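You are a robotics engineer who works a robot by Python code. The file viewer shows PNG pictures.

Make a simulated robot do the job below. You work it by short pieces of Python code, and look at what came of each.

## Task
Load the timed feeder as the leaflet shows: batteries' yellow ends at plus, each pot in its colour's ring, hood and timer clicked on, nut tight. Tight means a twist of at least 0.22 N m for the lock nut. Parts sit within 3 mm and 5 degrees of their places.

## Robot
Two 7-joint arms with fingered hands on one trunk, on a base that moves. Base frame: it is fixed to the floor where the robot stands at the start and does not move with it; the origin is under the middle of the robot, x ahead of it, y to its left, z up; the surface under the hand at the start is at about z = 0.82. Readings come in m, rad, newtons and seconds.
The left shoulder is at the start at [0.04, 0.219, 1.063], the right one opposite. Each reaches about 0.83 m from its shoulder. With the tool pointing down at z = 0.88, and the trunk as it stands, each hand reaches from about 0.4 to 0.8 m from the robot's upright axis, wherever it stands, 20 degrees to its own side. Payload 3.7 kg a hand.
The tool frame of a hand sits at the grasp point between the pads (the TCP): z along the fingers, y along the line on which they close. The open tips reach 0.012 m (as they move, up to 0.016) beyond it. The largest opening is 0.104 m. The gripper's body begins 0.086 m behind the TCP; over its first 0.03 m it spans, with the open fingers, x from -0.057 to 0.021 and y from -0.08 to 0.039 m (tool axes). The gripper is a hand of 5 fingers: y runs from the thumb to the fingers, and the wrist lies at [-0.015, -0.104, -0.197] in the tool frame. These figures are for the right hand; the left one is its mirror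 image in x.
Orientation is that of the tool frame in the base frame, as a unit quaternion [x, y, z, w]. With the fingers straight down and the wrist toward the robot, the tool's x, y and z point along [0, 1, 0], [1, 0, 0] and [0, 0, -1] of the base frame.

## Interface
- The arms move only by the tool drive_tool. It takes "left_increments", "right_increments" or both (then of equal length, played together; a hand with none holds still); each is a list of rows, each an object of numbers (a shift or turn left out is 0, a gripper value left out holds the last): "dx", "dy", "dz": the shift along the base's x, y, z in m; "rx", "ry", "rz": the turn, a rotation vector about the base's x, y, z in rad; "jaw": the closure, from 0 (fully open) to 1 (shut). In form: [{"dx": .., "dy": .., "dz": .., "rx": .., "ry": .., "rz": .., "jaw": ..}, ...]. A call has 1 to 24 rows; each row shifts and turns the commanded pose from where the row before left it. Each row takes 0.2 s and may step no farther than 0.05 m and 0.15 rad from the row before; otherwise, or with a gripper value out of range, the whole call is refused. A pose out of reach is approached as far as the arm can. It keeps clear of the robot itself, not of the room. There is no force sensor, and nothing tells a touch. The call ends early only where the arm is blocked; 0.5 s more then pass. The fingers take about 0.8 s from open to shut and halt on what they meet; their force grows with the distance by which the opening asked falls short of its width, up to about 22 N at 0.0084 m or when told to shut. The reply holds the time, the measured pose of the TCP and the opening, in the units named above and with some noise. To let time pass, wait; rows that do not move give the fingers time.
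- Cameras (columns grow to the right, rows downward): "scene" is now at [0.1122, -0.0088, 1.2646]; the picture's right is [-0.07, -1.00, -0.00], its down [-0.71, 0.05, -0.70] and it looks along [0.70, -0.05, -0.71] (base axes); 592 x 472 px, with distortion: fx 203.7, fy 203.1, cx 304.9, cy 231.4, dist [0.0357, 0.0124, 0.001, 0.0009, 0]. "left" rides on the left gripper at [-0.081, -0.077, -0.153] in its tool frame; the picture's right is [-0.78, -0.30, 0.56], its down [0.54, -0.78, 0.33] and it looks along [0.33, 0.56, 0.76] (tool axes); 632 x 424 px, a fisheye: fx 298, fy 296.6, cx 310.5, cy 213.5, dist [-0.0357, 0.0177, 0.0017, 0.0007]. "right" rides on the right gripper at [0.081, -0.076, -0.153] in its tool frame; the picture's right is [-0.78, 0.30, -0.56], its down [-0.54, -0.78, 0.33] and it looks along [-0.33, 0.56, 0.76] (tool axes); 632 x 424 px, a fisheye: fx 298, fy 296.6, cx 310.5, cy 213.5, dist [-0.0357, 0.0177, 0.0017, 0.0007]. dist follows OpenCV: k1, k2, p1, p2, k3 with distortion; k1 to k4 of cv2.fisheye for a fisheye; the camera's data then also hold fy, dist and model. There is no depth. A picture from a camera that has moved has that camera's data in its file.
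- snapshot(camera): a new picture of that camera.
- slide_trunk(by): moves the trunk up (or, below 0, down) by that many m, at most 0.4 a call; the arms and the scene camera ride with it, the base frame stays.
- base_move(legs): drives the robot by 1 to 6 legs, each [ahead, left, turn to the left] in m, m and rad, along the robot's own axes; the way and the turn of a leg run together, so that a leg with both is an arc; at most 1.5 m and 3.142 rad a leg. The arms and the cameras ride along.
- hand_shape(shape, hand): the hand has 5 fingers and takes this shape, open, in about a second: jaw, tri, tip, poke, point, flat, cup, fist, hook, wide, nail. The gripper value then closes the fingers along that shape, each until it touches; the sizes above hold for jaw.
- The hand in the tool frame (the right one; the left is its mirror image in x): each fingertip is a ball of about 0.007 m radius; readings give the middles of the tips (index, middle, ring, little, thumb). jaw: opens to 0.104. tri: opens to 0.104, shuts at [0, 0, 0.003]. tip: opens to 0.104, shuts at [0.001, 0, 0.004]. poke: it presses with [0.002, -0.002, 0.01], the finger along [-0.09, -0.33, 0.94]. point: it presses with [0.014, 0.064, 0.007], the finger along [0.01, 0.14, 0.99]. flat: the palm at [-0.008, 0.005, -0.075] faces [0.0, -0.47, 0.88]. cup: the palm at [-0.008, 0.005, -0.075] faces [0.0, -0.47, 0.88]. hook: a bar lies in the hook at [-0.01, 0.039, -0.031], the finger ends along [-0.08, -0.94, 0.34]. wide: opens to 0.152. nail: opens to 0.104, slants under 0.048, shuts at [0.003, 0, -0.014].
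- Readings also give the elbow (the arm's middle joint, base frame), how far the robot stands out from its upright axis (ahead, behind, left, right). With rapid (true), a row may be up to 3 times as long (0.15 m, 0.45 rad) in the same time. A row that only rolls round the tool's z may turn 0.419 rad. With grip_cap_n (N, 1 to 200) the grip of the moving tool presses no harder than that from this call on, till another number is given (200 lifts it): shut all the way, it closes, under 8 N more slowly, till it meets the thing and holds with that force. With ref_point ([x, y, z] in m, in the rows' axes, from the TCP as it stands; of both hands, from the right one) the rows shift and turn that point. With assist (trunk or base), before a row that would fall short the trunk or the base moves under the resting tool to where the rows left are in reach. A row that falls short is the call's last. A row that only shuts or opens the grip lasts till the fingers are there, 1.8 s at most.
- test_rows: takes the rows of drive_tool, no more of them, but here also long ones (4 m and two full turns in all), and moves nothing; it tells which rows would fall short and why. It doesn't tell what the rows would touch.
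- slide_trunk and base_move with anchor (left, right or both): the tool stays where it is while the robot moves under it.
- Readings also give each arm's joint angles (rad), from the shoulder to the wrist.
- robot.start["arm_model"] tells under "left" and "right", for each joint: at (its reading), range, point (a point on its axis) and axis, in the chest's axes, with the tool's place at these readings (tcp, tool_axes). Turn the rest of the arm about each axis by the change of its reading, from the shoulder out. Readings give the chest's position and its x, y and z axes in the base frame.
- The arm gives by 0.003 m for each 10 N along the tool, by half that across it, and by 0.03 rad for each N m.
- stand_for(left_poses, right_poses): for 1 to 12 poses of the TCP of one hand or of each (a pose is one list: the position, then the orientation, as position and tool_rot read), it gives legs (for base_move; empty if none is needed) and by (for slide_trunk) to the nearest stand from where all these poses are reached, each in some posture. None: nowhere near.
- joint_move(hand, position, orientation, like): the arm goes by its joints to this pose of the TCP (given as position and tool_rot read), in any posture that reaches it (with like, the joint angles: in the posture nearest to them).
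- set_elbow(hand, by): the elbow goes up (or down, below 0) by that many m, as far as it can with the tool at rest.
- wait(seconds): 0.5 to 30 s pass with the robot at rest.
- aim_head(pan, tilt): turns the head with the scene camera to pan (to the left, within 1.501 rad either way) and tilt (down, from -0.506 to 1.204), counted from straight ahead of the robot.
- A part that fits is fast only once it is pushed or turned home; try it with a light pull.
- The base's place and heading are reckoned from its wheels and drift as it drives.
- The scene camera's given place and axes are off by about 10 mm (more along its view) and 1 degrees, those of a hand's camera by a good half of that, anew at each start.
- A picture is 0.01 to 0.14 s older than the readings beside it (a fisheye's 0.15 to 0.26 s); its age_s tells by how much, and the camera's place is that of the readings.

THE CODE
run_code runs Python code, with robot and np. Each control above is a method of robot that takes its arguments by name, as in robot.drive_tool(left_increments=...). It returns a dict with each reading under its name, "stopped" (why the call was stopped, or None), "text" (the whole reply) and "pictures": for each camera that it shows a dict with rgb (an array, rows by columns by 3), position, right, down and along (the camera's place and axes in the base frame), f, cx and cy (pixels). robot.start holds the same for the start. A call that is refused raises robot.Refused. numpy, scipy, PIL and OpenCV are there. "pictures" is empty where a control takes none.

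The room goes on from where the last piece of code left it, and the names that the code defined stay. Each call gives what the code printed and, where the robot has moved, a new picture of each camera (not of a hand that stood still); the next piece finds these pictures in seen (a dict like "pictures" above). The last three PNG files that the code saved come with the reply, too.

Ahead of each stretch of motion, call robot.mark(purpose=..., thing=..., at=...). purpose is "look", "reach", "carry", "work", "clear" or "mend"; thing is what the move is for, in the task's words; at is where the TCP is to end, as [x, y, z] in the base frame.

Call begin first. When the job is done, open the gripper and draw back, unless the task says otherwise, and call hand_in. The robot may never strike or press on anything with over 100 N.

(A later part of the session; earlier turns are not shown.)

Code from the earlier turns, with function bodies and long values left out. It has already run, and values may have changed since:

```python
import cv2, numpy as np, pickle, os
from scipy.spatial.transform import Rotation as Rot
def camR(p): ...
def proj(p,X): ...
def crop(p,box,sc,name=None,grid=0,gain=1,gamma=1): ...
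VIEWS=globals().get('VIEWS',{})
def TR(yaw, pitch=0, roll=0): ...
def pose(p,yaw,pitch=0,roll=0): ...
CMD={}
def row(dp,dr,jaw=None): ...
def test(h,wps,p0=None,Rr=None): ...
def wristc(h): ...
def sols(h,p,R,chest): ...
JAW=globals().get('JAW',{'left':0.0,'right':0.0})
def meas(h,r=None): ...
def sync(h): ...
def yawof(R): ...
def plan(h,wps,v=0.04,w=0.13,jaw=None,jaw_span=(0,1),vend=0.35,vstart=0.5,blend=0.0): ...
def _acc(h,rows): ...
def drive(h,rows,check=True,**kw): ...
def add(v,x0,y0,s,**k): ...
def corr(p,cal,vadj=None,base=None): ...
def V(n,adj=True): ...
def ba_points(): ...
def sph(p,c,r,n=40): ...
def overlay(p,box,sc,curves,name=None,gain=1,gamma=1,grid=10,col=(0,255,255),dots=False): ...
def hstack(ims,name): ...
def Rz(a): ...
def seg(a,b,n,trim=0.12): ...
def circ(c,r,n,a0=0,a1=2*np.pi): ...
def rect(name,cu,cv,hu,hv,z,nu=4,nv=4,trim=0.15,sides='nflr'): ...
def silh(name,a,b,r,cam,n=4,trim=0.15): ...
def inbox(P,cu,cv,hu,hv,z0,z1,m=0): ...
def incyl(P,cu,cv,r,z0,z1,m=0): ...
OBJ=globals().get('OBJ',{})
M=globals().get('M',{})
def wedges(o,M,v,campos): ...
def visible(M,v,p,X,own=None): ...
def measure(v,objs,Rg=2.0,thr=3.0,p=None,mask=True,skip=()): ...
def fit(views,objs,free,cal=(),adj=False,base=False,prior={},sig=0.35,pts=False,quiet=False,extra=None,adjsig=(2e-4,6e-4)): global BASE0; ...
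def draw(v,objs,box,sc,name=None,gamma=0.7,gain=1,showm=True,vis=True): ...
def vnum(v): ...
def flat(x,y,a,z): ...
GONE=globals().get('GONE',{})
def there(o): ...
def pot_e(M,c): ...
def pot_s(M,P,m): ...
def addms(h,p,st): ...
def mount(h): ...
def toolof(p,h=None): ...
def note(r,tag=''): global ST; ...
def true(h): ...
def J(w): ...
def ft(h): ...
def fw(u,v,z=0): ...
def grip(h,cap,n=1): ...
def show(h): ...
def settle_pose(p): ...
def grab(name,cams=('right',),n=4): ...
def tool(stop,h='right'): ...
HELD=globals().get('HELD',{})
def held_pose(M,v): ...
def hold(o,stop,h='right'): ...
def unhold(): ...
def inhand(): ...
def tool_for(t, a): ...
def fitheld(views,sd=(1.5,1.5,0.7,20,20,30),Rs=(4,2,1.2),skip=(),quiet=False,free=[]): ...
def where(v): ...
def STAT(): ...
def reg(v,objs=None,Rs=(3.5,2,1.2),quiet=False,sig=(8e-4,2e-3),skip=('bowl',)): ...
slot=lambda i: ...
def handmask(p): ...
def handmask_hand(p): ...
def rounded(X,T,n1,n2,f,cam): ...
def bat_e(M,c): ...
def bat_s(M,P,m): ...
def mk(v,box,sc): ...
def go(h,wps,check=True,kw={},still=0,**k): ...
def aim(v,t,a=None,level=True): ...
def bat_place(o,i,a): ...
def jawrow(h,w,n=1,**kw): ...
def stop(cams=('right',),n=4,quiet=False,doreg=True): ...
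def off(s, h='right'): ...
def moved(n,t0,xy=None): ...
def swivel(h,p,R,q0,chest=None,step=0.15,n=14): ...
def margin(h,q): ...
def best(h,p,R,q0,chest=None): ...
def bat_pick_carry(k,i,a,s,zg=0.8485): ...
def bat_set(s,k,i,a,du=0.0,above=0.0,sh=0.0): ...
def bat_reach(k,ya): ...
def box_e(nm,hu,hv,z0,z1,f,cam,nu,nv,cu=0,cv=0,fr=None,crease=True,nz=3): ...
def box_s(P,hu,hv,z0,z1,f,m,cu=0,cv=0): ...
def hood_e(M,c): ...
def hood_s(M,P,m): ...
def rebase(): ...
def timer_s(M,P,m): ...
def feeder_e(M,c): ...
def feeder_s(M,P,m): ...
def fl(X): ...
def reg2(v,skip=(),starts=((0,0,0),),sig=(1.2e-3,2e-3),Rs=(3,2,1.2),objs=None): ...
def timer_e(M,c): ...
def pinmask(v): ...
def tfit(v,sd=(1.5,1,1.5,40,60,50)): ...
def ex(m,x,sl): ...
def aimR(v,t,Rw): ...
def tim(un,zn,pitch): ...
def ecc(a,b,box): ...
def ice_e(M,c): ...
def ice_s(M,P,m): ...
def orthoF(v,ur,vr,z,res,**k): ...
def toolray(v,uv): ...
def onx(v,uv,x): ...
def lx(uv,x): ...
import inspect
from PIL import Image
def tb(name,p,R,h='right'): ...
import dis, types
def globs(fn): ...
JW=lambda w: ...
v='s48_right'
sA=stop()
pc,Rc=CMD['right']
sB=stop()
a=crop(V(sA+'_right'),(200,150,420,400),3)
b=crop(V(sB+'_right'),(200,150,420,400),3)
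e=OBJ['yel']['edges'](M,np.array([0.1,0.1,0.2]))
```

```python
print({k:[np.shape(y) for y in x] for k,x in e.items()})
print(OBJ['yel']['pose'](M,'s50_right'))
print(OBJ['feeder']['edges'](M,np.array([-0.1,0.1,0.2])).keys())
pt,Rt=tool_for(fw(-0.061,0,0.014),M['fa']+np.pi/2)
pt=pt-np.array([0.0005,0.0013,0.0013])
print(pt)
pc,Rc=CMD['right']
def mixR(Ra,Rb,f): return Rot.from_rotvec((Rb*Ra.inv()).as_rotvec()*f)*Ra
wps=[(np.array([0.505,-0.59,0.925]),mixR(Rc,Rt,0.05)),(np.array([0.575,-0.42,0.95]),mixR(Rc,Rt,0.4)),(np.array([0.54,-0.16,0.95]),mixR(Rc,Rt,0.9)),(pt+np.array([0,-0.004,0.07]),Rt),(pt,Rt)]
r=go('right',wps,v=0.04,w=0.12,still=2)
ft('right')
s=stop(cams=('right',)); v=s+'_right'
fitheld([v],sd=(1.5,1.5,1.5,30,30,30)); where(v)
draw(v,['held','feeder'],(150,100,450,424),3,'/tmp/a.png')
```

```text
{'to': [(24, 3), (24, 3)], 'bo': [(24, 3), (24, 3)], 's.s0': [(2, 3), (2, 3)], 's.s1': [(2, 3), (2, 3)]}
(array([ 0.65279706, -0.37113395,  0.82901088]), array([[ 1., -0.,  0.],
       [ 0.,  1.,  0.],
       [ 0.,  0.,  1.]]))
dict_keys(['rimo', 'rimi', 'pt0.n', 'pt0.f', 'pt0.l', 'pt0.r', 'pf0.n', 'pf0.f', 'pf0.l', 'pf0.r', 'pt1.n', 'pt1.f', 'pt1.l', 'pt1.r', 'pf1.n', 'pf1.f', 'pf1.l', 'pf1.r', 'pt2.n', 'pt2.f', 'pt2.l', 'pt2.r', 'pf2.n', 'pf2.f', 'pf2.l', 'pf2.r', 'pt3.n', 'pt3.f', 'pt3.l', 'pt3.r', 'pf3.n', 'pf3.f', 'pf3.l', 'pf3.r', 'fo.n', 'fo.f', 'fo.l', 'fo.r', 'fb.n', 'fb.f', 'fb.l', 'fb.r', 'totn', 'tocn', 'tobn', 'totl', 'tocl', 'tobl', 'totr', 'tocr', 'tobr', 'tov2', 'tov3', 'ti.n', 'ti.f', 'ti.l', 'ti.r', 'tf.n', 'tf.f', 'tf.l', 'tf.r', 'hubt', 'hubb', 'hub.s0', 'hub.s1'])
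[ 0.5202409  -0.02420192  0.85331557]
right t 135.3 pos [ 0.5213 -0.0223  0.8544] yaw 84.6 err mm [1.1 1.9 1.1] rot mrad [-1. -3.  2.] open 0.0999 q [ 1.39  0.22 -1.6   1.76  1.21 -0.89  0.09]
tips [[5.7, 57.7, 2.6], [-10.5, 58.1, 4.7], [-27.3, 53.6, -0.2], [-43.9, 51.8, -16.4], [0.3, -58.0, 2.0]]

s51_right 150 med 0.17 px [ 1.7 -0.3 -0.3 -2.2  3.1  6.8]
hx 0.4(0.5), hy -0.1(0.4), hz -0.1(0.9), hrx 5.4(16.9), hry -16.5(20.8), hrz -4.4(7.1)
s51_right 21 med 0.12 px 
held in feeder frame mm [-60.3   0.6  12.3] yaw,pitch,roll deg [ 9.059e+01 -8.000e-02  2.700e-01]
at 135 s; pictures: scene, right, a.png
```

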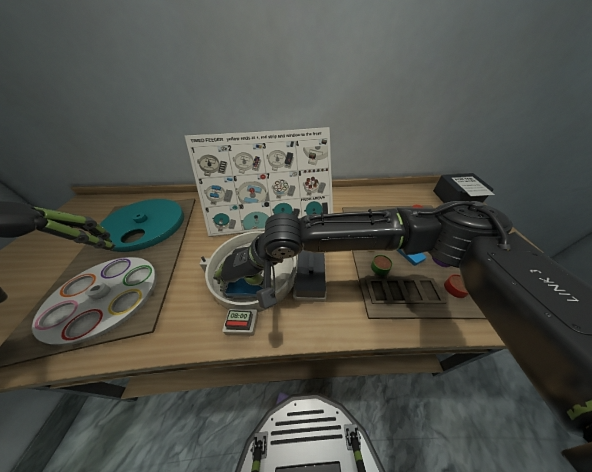

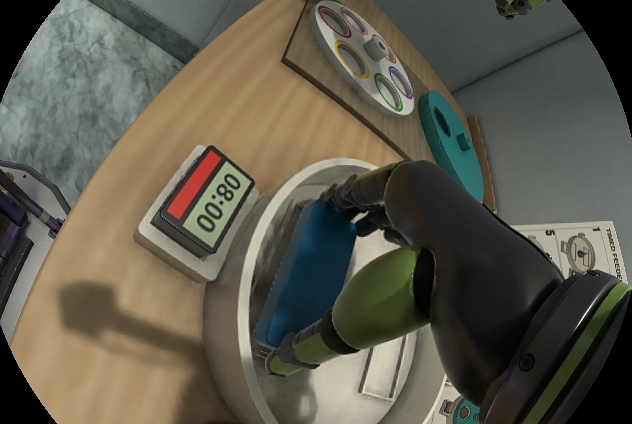

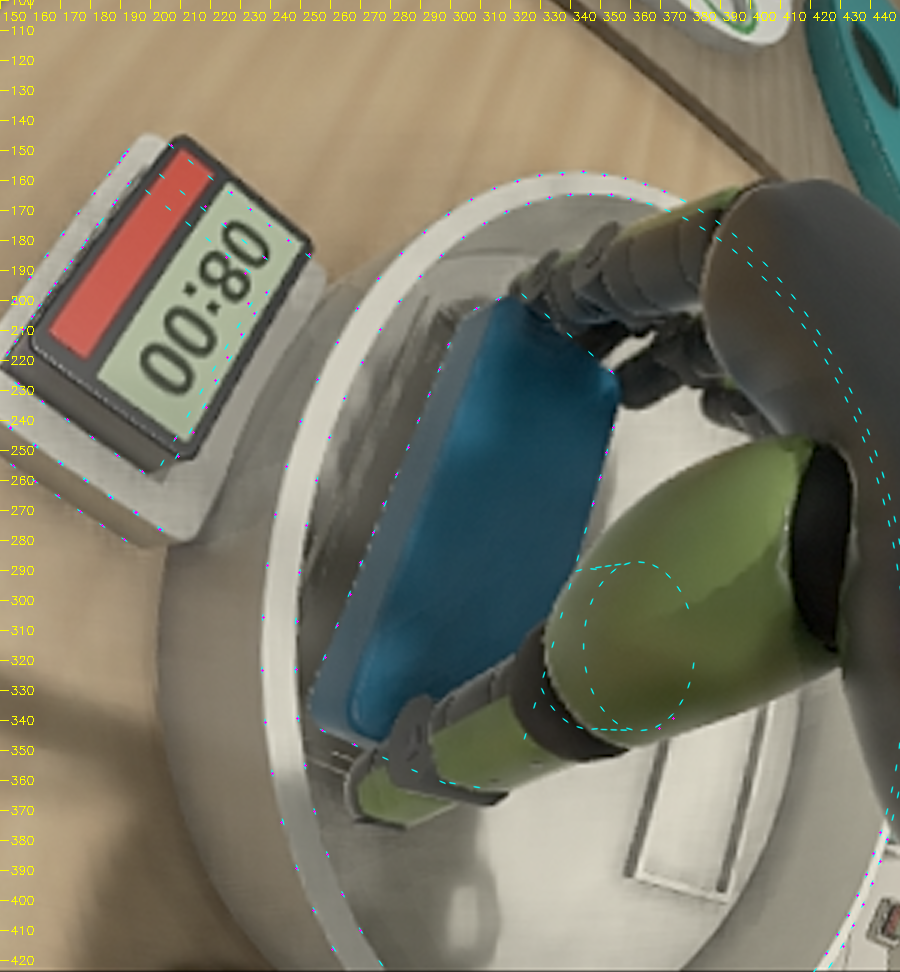

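```python
def since(n0,n1=10**9): return lambda v: n0<=int(v.split('_')[0][1:])<n1
def Rz(a): return Rot.from_euler('z',a).as_matrix()
M.update(iTu=M['tu'],iTv=M['tv'],iTz=M['ztf'],iTa=0.0)
def fpose(u,v,z,a,da=0):
    def f(M,vv):
        R=Rz(M['fa']); return (np.array([M['fx'],M['fy'],M['z0']])+R@np.array([M[u],M[v],M[z]]), Rz(M['fa']+M[a]+da))
    return f
OBJ['intimer']=dict(pose=fpose('iTu','iTv','iTz','iTa'),edges=OBJ['timer']['edges'],solid=OBJ['timer']['solid'],views=since(45))
M.update(Fc=0.061,Fu=0.0216,Fv=0.0527,Fw=0.003,Fh=0.003)
def fr_e(M,c):
    E={}
    for k,sg in (('N',-1),('F',1)):
        cu=sg*M['Fc']; zt=M['zf']+M['Fh']
        E.update(rect(k+'it',cu,0,M['Fu'],M['Fv'],zt,nu=6,nv=6))
        E.update(rect(k+'ib',cu,0,M['Fu'],M['Fv'],M['zf'],nu=6,nv=6))
        E.update(rect(k+'ot',cu,0,M['Fu']+M['Fw'],M['Fv']+M['Fw'],zt,nu=6,nv=6))
        E.update(rect(k+'ob',cu,0,M['Fu']+M['Fw'],M['Fv']+M['Fw'],M['zf'],nu=6,nv=6))
    return E
def fr_s(M,P,m):
    o=np.zeros(len(P),bool)
    for sg in (-1,1):
        cu=sg*M['Fc']
        o|=inbox(P,cu,0,M['Fu']+M['Fw'],M['Fv']+M['Fw'],M['zf']-0.002,M['zf']+M['Fh'],m)&~inbox(P,cu,0,M['Fu'],M['Fv'],-1,1,-m)
    return o
OBJ['frames']=dict(pose=OBJ['feeder']['pose'],edges=fr_e,solid=fr_s,views=since(0))
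print(OBJ['feeder'].keys())
reg('s51_right')
measure('s12_right',['frames'],1.5); measure('s51_right',['frames','intimer'],1.5)
draw('s12_right',['frames'],(0,90,200,410),4,'/tmp/a.png')
draw('s51_right',['frames','intimer','held'],(130,130,420,420),4,'/tmp/b.png',gamma=0.6)
```

```text
dict_keys(['pose', 'edges', 'solid', 'views'])
Traceback (most recent call last):
  File "code94", line 27, in <module>
    reg('s51_right')
    ~~~^^^^^^^^^^^^^
  File "code94", line 23, in fr_s
    o|=inbox(P,cu,0,M['Fu']+M['Fw'],M['Fv']+M['Fw'],M['zf']-0.002,M['zf']+M['Fh'],m)&~inbox(P,cu,0,M['Fu'],M['Fv'],-1,1,-m)
ValueError: operands could not be broadcast together with shapes (90,) (90,88) (90,)
at 135 s; pictures: none, as the robot has not moved
```

```python
def fr_s(M,P,m):
    o=np.zeros(P.shape[:-1],bool)
    for sg in (-1,1):
        cu=sg*M['Fc']
        o|=inbox(P,cu,0,M['Fu']+M['Fw'],M['Fv']+M['Fw'],M['zf']-0.002,M['zf']+M['Fh'],m)&~inbox(P,cu,0,M['Fu'],M['Fv'],-1,1,-m)
    return o
OBJ['frames']['solid']=fr_s
reg('s51_right',objs=[o for o in STAT() if o not in('frames','intimer')])
measure('s12_right',['frames'],1.5); measure('s51_right',['frames','intimer'],1.5)
draw('s12_right',['frames'],(0,90,200,410),4,'/tmp/a.png')
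draw('s51_right',['frames','intimer','held'],(130,130,420,420),4,'/tmp/b.png',gamma=0.6)
```

```text
s51_right 130 med 0.17 px [ 1.7 -0.3 -0.3 -2.1  3.2  6.8]
at 135 s; pictures: a.png, b.png
```

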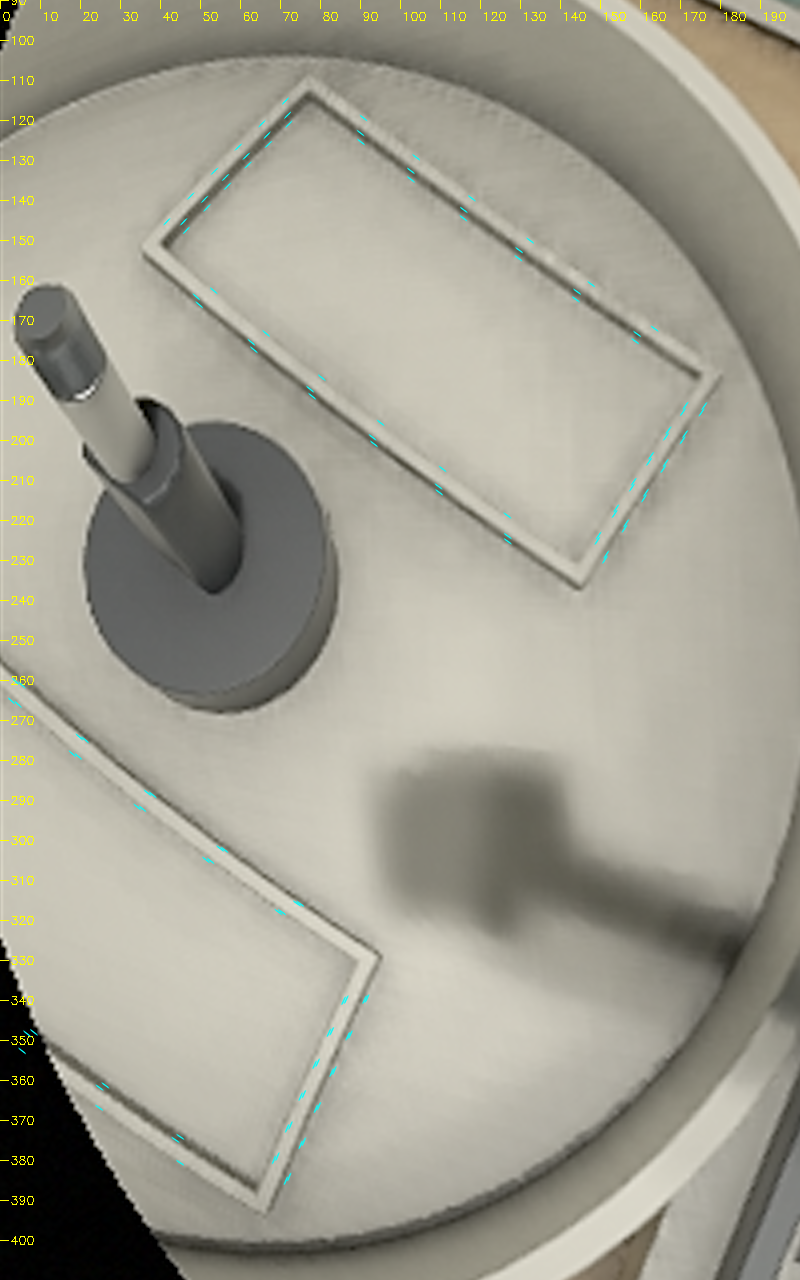

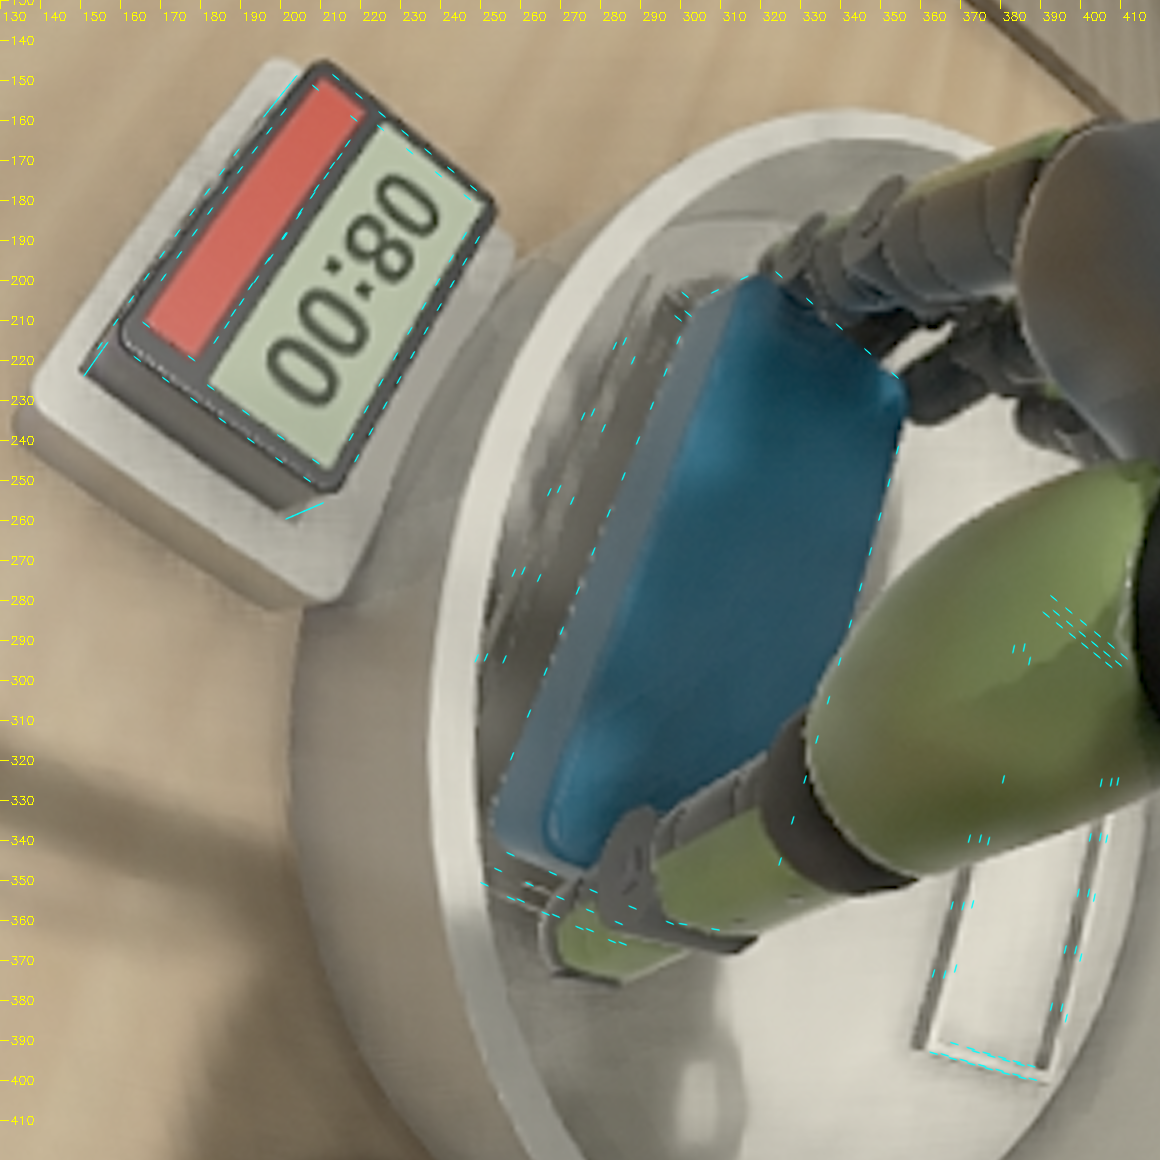

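```python
import cv2
from scipy.ndimage import map_coordinates
def prof(vn,A,B,z,n=60,along=None):
    # mean grey profile from A to B (feeder uv), averaged over offsets 'along'
    p=V(vn); g=p['rgb'].astype(float).mean(2)
    t=np.linspace(0,1,n); out=0
    for d in along:
        P=np.array([fw(*(np.array(A)*(1-x)+np.array(B)*x+d),z) for x in t])
        uv=proj(p,P); out=out+map_coordinates(g,[uv[:,1],uv[:,0]],order=1)
    return out/len(along)
ims=[]
for vn in ['s12_right','s15_right','s7_right','s51_right']:
    im=orthoF(vn,(-0.095,0.095),(-0.065,0.065),0.0027,0.00025,grid=0.01,gamma=0.8)
    ims.append(im); print(vn,(fl(V(vn)['position'])*1000).round(0), type(im))
hstack(ims[:2],'/tmp/a.png'); hstack(ims[2:],'/tmp/b.png')
```

```text
s12_right [-18. -74. 205.] <class 'numpy.ndarray'>
s15_right [-18. -73. 207.] <class 'numpy.ndarray'>
s7_right [-54. -74. 203.] <class 'numpy.ndarray'>
s51_right [-160.  -73.  162.] <class 'numpy.ndarray'>
at 135 s; pictures: a.png, b.png
```

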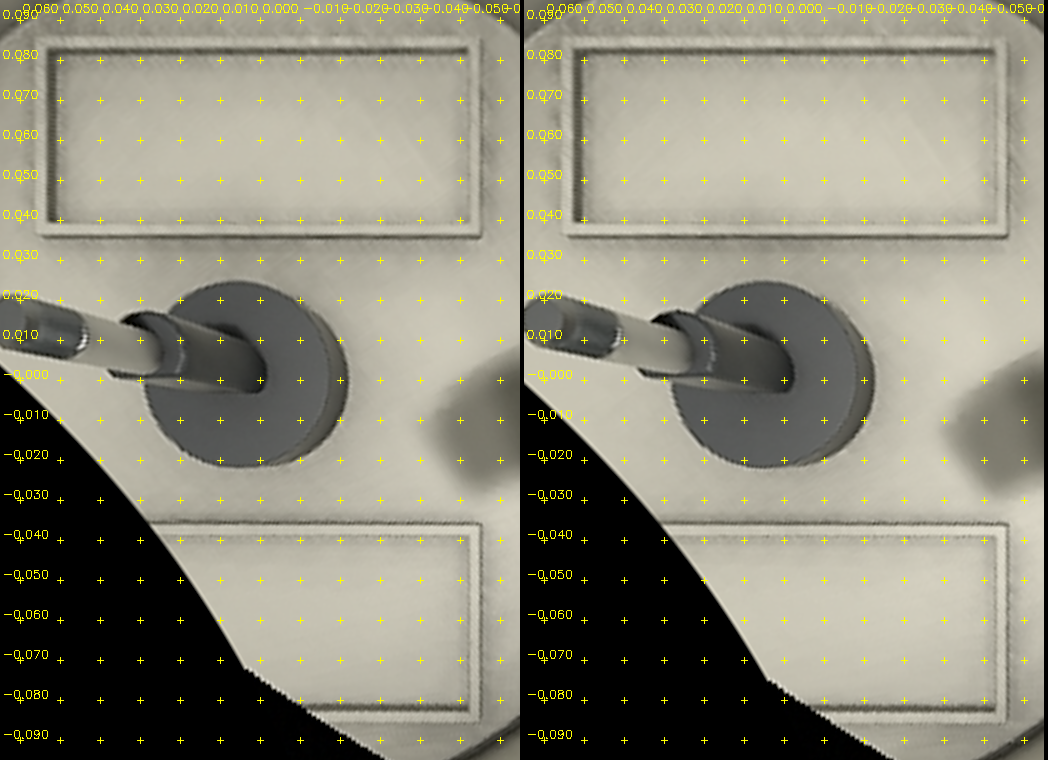

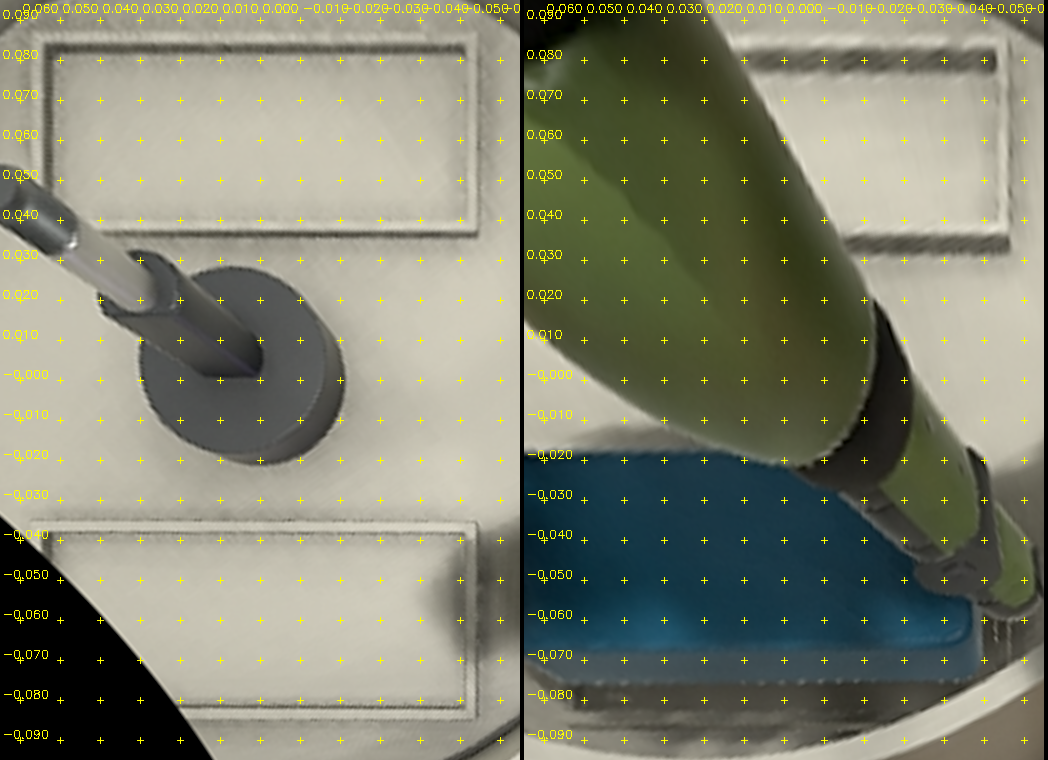

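```python
M.update(Fc=0.061,Fu=0.0218,Fv=0.0527,Fw=0.0027,Fh=0.004)
pa,Ra=aim('s51_right',fw(-0.061,-0.0005,0.0005),M['fa']+np.pi/2)
pc,Rc=CMD['right']; print((pa-pc)*1000,(Ra*Rc.inv()).as_rotvec())
r=go('right',[(pa+np.array([0,0,0.006]),Ra),(pa,Ra)],v=0.004,still=2)
ft('right')
s=stop(); v=s+'_right'
fitheld([v],sd=(1.5,1.5,1.5,30,30,30)); where(v)
draw(v,['held','frames'],(230,170,390,380),5,'/tmp/a.png',gamma=0.55)
crop(V(v),(230,170,390,380),5,'/tmp/b.png',gamma=0.55)
```

```text
[ -0.80249215  -0.97431505 -11.88394313] [-0.0018592  -0.00460105 -0.0102954 ]
right t 136.8 pos [ 0.5193 -0.0234  0.8432] yaw 84.3 err mm [-0.1  1.8  1.8] rot mrad [-2.  4.  6.] open 0.099 q [ 1.37  0.22 -1.61  1.76  1.18 -0.88  0.1 ]
tips [[5.9, 59.3, 3.2], [-11.3, 58.0, 2.2], [-27.3, 53.6, -0.2], [-43.9, 51.8, -16.4], [0.3, -58.0, 2.0]]

s52_right 249 med 0.28 px [ 0.2 -1.7 -0.6  0.2  0.2  6.2]
hx 0.2(0.7), hy 0.4(1.0), hz -0.1(1.0), hrx -7.8(23.4), hry 7.1(22.9), hrz -6.1(19.3)
s52_right 12 med 0.17 px 
held in feeder frame mm [-62.4  -1.3   1.9] yaw,pitch,roll deg [90.31 -0.78  1.51]
at 137 s; pictures: scene, right, a.png, b.png
```

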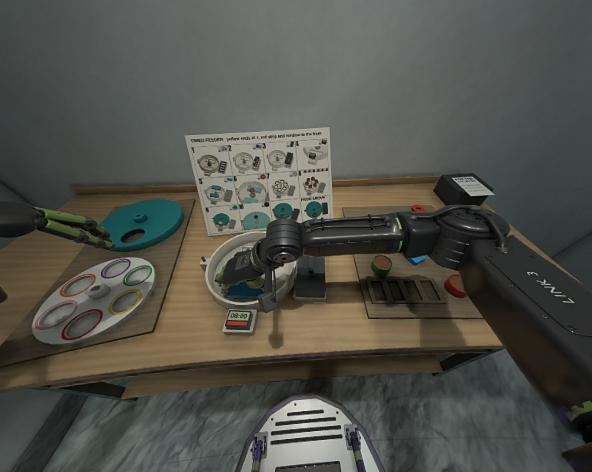

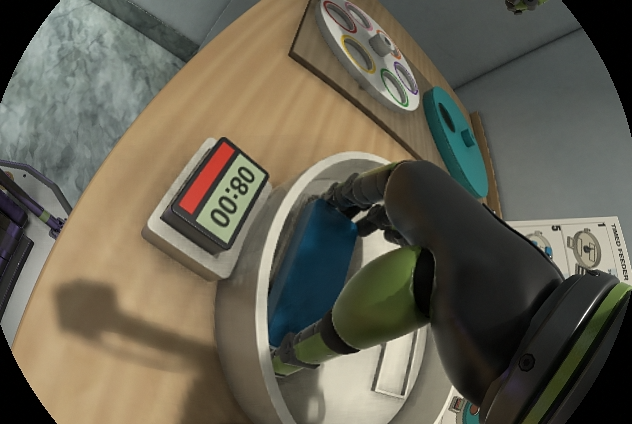

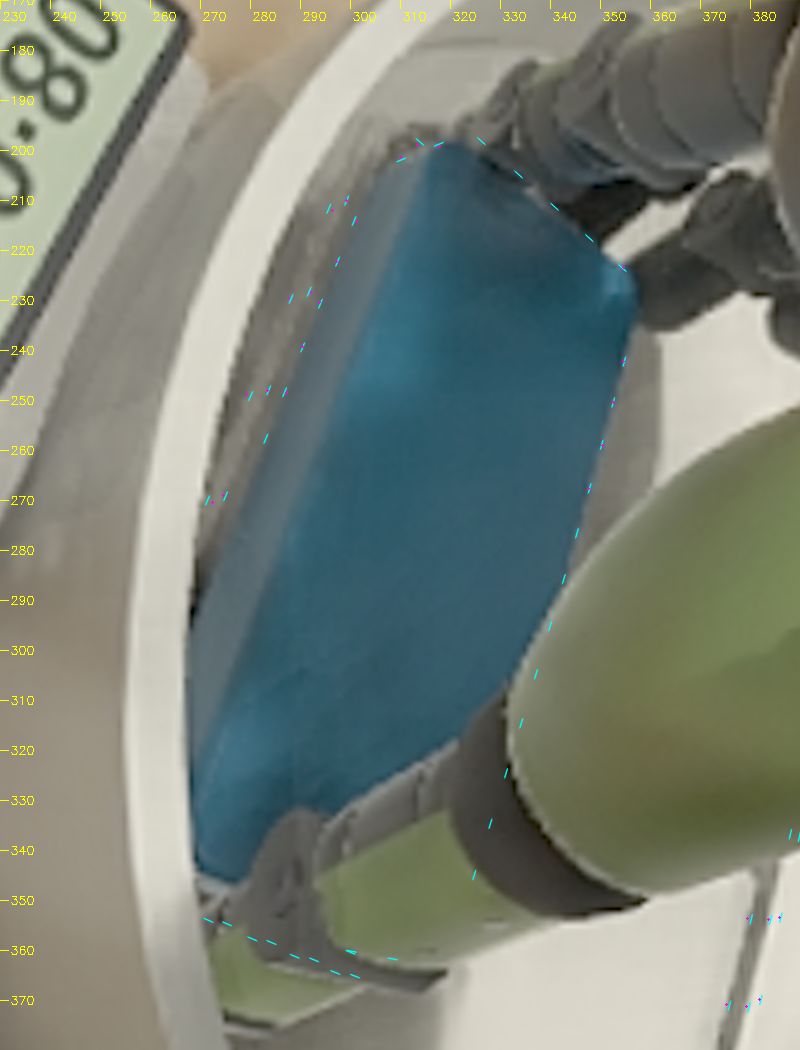

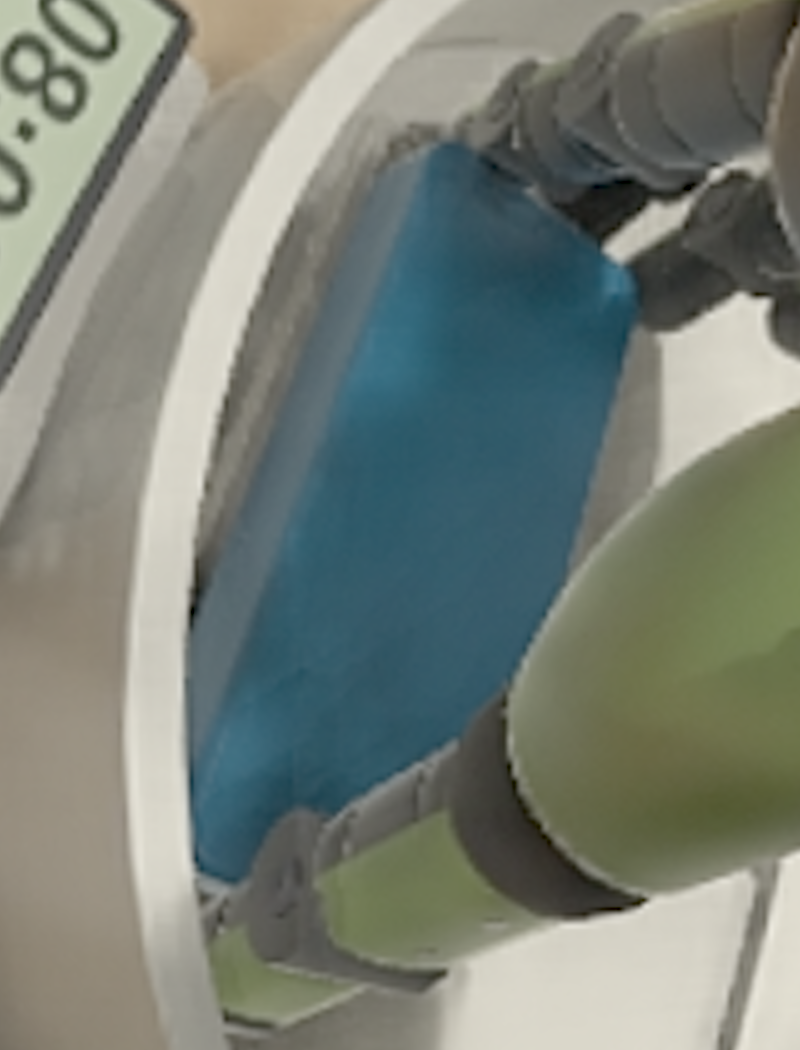

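```python
for box in [(300,195,345,225),(335,215,362,290),(268,315,290,352),(280,225,310,270)]:
    try: print(box,ecc('s51_right','s52_right',box))
    except Exception as e: print(e)
for vn in ['s50_right','s51_right','s52_right']:
    g=VIEWS[vn]['rgb'].astype(float)
    out=0
    for rr in range(225,266,2):
        c0=290-(rr-240)*0.385
        cs=c0+np.arange(-12,18,1.0)
        out=out+np.array([map_coordinates(g[...,k],[np.full_like(cs,rr),cs],order=1) for k in range(3)])
    out/=21
    print(vn,'B-R',(out[2]-out[0]).round(0).astype(int)); print('   R',out[0].round(0).astype(int))
reg('s52_right',objs=[o for o in STAT() if o not in('frames',)])
reg('s51_right',objs=[o for o in STAT() if o not in('frames',)])
where('s51_right');where('s52_right');
hstack([crop(V('s51_right'),(260,180,340,300),7,gamma=0.5),crop(V('s52_right'),(260,180,340,300),7,gamma=0.5)],'/tmp/a.png')
```

```text
(300, 195, 345, 225) (array([ 1.3 , -1.42]), 0.924)
(335, 215, 362, 290) (array([ 1.24, -0.55]), 0.88)
(268, 315, 290, 352) (array([ 1.39, -0.74]), 0.859)
(280, 225, 310, 270) (array([4.83, 3.2 ]), 0.841)
s50_right B-R [-13 -10  -7  -4  -1   0   1   2   2   2   4   9  17  25  30  33  33  34
  34  35  36  40  49  64  79  89  92  92  89  84]
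   R [57 49 37 28 22 19 17 17 16 15 14 14 22 29 27 26 26 26 27 28 28 26 24 27
 33 34 33 30 27 26]
s51_right B-R [-11 -10 -10 -10  -9  -9  -9  -9  -9  -9  -6  -1   6  12  15  16  16  16
  17  17  19  22  29  39  46  51  53  54  54  53]
   R [72 66 59 55 54 54 53 52 51 50 49 50 52 50 49 47 47 46 47 47 46 44 38 31
 27 23 20 17 16 16]
s52_right B-R [-16 -13 -11 -10 -10 -11 -12 -12 -11  -9  -7  -4   2   9  15  17  18  19
  19  19  20  22  27  34  41  46  49  50  50  51]
   R [117  89  70  58  59  66  72  74  70  60  54  52  46  38  35  36  37  38
  40  42  43  42  37  30  25  22  20  17  16  15]

s52_right 208 med 0.25 px [ 0.4 -1.7 -0.7  0.2  0.6  6.8]

s51_right 208 med 0.24 px [ 1.7 -0.5 -0.8 -1.2  1.5  8.4]
held in feeder frame mm [-60.    1.3  12. ] yaw,pitch,roll deg [90.86 -0.88  1.53]
held in feeder frame mm [-62.4  -1.2   1.7] yaw,pitch,roll deg [90.35 -0.78  1.53]
at 137 s; pictures: a.png
```

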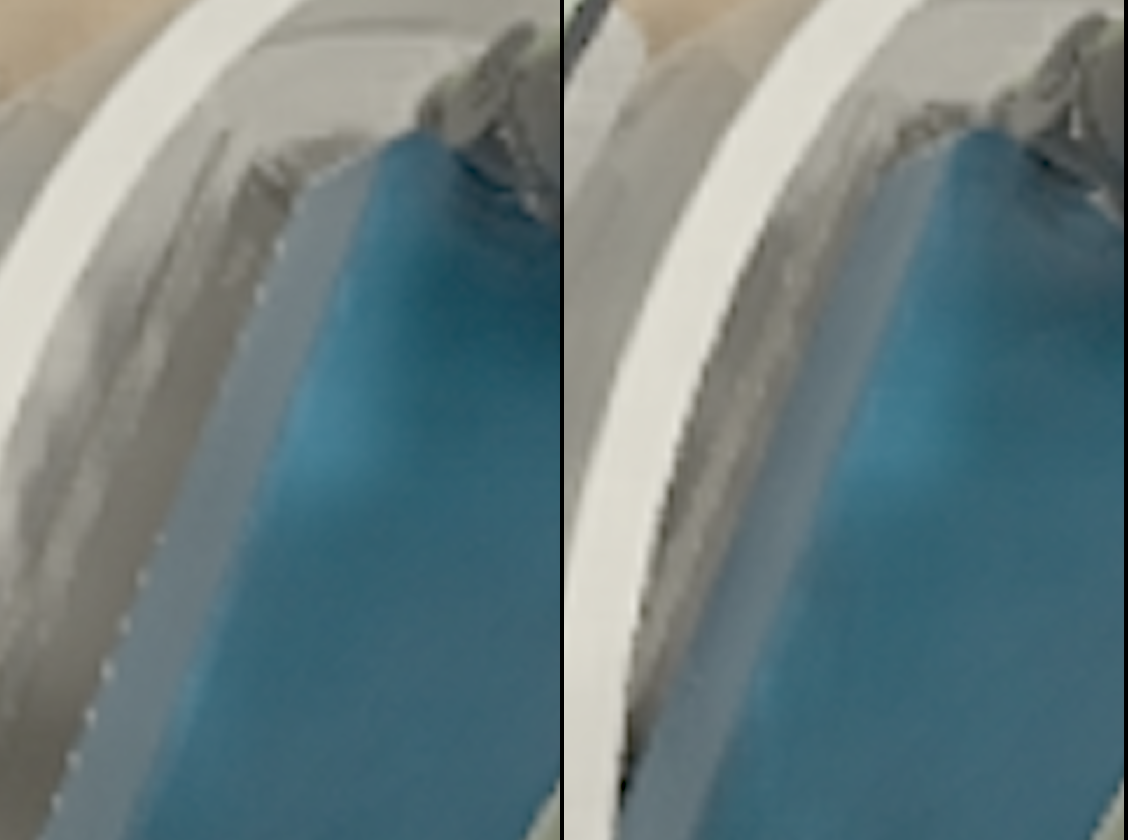

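```python
grab('s52',cams=('scene','left'))
ims=[]
for vn in ['s51_right','s52_right']:
    im=orthoF(vn,(-0.100,-0.065),(-0.062,0.062),0.0034,0.0001,grid=0.005,gamma=0.6,gain=1.5); ims.append(im)
Image.fromarray(np.vstack(ims)).save('/tmp/a.png')
p=V('s52_left'); uv=proj(p,fw(-0.061,0,0.005)[None])[0]; print(uv)
crop(p,(int(uv[0])-60,max(0,int(uv[1])-60),min(632,int(uv[0])+60),min(424,int(uv[1])+60)),7,'/tmp/b.png')
crop(V('s52_scene'),(200,250,300,320),10,'/tmp/c.png',gamma=0.7);
```

```text
[433.38732524 118.21110643]
at 137 s; pictures: a.png, b.png, c.png
```

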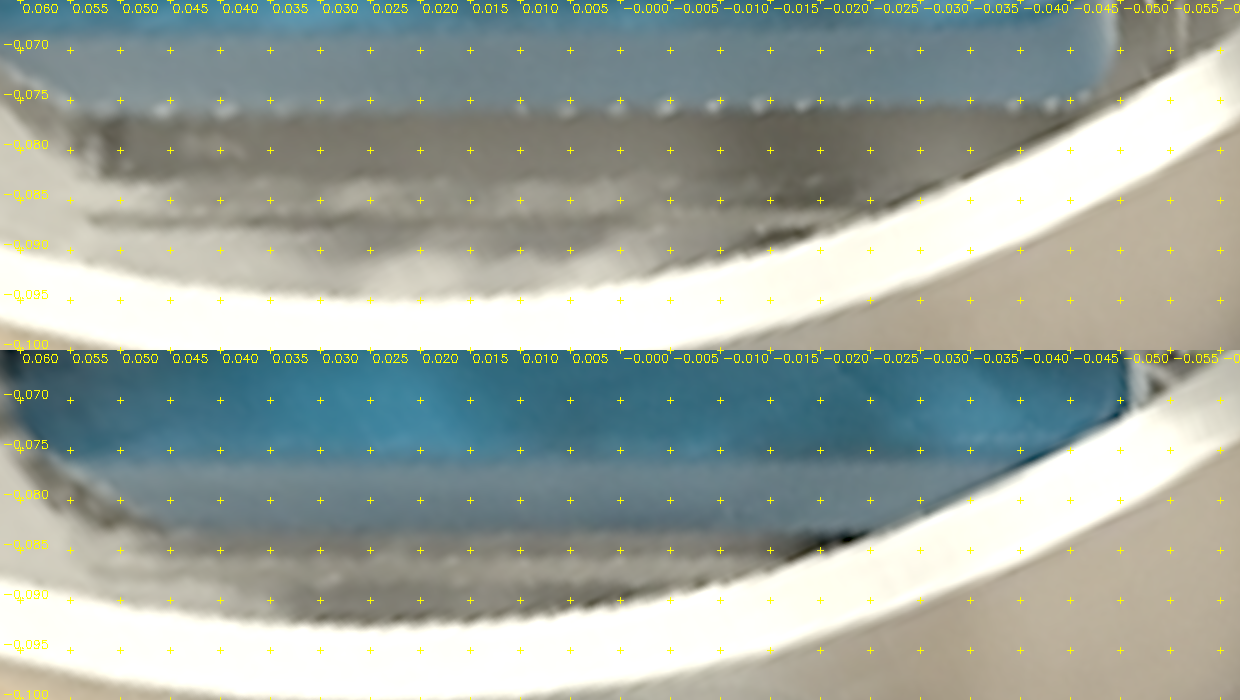

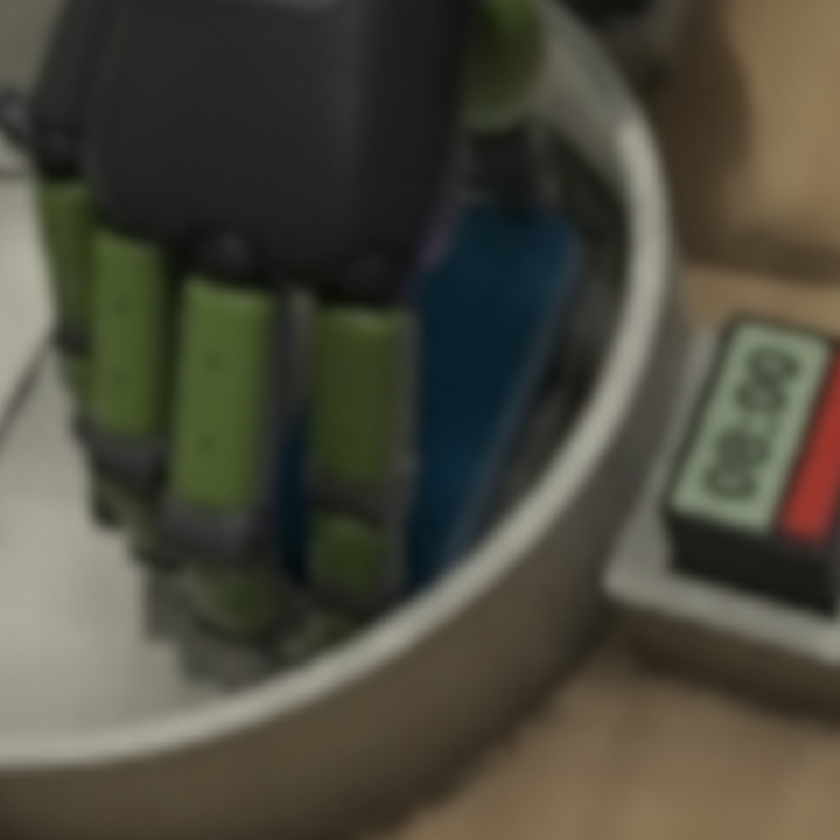

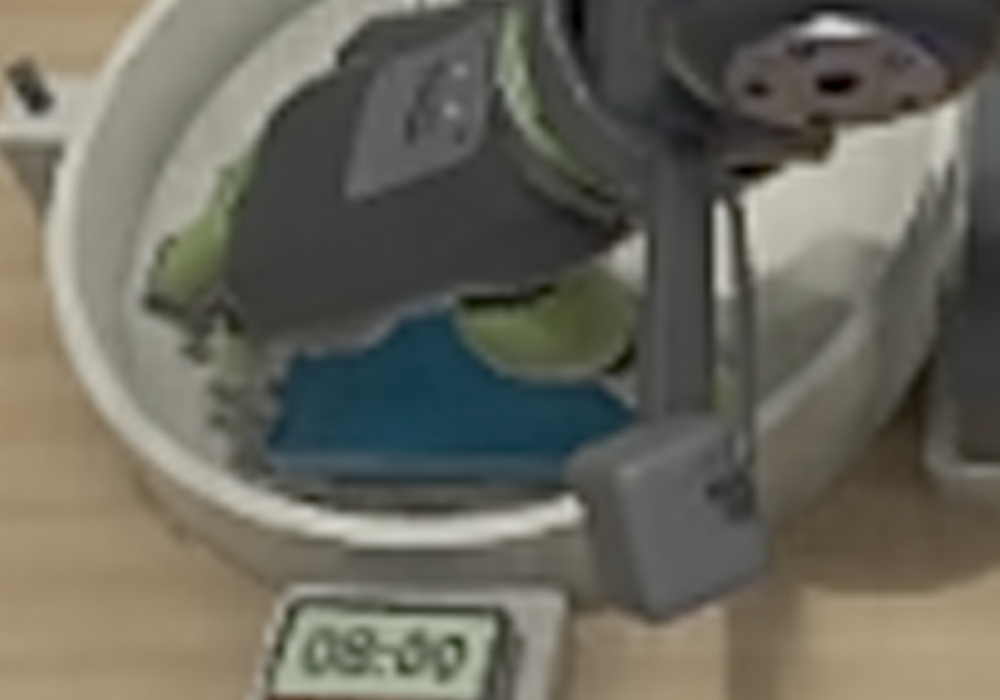

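```python
pc,Rc=CMD['right']
d=fw(0.0013,0.0007,0)-fw(0,0,0)
r=drive('right',[row(d,[0,0,0]),row([0,0,-0.0012],[0,0,0]),row([0,0,-0.001],[0,0,0]),row([0,0,0],[0,0,0]),row([0,0,0],[0,0,0])])
ft('right')
s=stop(doreg=False); v=s+'_right'
reg(v,objs=[o for o in STAT() if o not in('frames',)])
fitheld([v],sd=(1.5,1.5,1.5,30,30,30)); where(v)
for vn in ['s51_right','s52_right',v]:
    g=VIEWS[vn]['rgb'].astype(float)
    out=0
    for rr in range(225,266,2):
        c0=290-(rr-240)*0.385
        cs=c0+np.arange(-8,16,1.0)
        out=out+np.array([map_coordinates(g[...,k],[np.full_like(cs,rr),cs],order=1) for k in range(3)])
    out/=21
    print(vn,'B-R',(out[2]-out[0]).round(0).astype(int))
ims=[]
for vn in ['s52_right',v]:
    im=orthoF(vn,(-0.100,-0.065),(-0.062,0.062),0.0034,0.0001,grid=0.005,gamma=0.6,gain=1.5); ims.append(im)
Image.fromarray(np.vstack(ims)).save('/tmp/a.png')
```

```text
right t 137.9 pos [ 0.5216 -0.0223  0.8413] yaw 84.3 err mm [0.8 2.3 2.1] rot mrad [2. 3. 6.] open 0.0979 q [ 1.36  0.22 -1.61  1.75  1.18 -0.88  0.1 ]
tips [[6.1, 58.2, 2.7], [-11.2, 58.5, 4.1], [-27.3, 53.6, -0.2], [-43.9, 51.8, -16.4], [0.8, -57.9, 2.0]]

s53_right 201 med 0.21 px [ 0.  -0.9  0.  -1.1  1.7  7.1]
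hx 0.3(0.5), hy 0.1(0.4), hz 0.6(0.9), hrx -4.3(18.6), hry 20.9(21.0), hrz -8.0(9.0)
s53_right 19 med 0.20 px 
held in feeder frame mm [-61.   -0.4  -0.1] yaw,pitch,roll deg [90.47 -0.66  2.38]
s51_right B-R [-9 -9 -9 -9 -9 -9 -6 -1  6 12 15 16 16 16 17 17 19 22 29 39 46 51 53 54]
s52_right B-R [-10 -11 -12 -12 -11  -9  -7  -4   2   9  15  17  18  19  19  19  20  22
  27  34  41  46  49  50]
s53_right B-R [-10 -11 -11  -9  -8  -6  -3   2   8  13  16  18  18  19  20  20  21  22
  24  29  35  42  46  48]
at 138 s; pictures: scene, a.png
```

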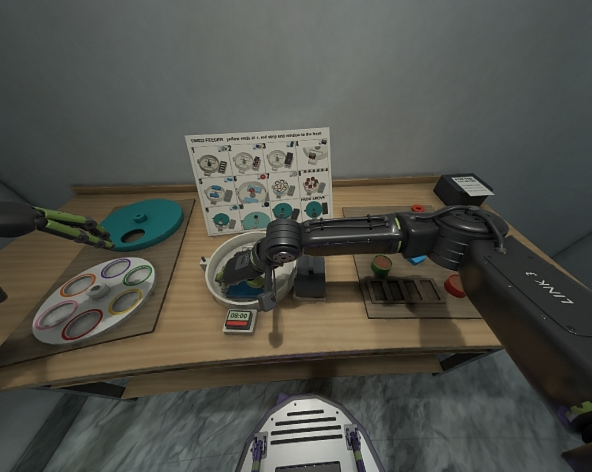

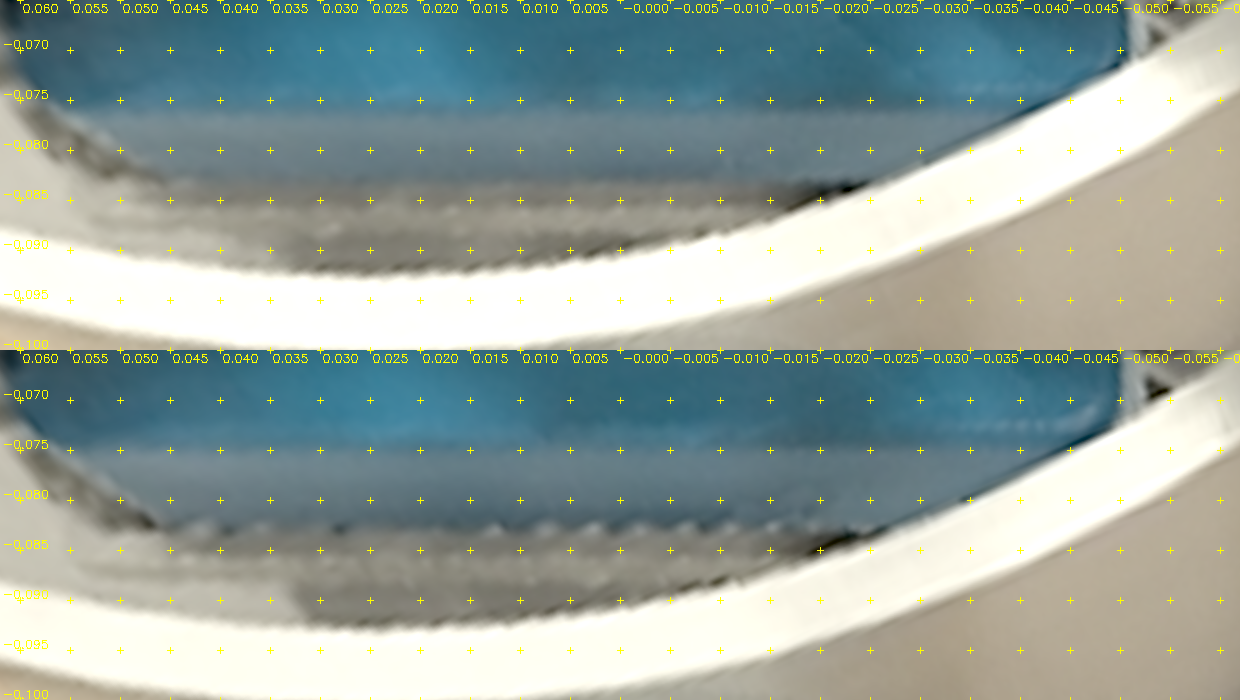

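```python
pc,Rc=CMD['right']
robot.mark(purpose='clear',thing='ice pack',at=list(pc+np.array([0.01,-0.03,0.095])))
r=drive('right',[row([0,0,0],[0,0,0],JW(0.113))],grip_cap_n=200)
unhold()
r=go('right',[(pc+np.array([0,0,0.04]),Rc),(pc+np.array([0.01,-0.03,0.095]),TR(86,0,-4))],v=0.03)
r=robot.hand_shape(shape='tip',hand='right'); note(r); JAW['right']=0
M.update(iI1u=-0.061,iI1v=0.,iI1z=M['zf'],iI1a=0.,iI0u=0.061,iI0v=0.,iI0z=M['zf'],iI0a=0.)
OBJ['inice1']=dict(pose=fpose('iI1u','iI1v','iI1z','iI1a',np.pi/2),edges=OBJ['ice1']['edges'],solid=OBJ['ice1']['solid'],views=since(54))
s=stop(cams=('right','scene'),doreg=False); v=s+'_right'; print(s)
NF=lambda ex=():[o for o in STAT() if o not in('frames',)+tuple(ex)]
reg(v,objs=NF(['inice1'])); reg(s+'_scene',objs=NF(['inice1']))
measure(v,['inice1','frames'],1.5); measure(s+'_scene',['inice1'],1.5)
uv=proj(V(v),fw(-0.061,0,0.005)[None])[0].astype(int)
draw(v,['inice1','frames'],(uv[0]-70,uv[1]-80,uv[0]+70,uv[1]+80),6,'/tmp/a.png')
```

```text
right t 139.2 pos [ 0.5214 -0.0235  0.84  ] yaw 84.0 err mm [0.6 1.1 0.8] rot mrad [-0.  2.  2.] open 0.1132 q [ 1.36  0.22 -1.61  1.75  1.18 -0.88  0.1 ]
right t 140.6 pos [ 0.5317 -0.0552  0.9375] yaw 86.0 err mm [ 0.9 -0.6  3.3] rot mrad [ 0. -2. -0.] open 0.1113 q [ 1.52  0.31 -1.47  1.78  1.49 -1.02 -0.05]
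s54

s54_right 331 med 0.22 px [ 0.5 -0.6 -1.2 -1.1 -0.1  7.1]
Traceback (most recent call last):
  File "code101", line 11, in <module>
    reg(v,objs=NF(['inice1'])); reg(s+'_scene',objs=NF(['inice1']))
                                ~~~^^^^^^^^^^^^^^^^^^^^^^^^^^^^^^^^
TypeError: 'numpy.ndarray' object is not callable
at 142 s; pictures: scene, right
```

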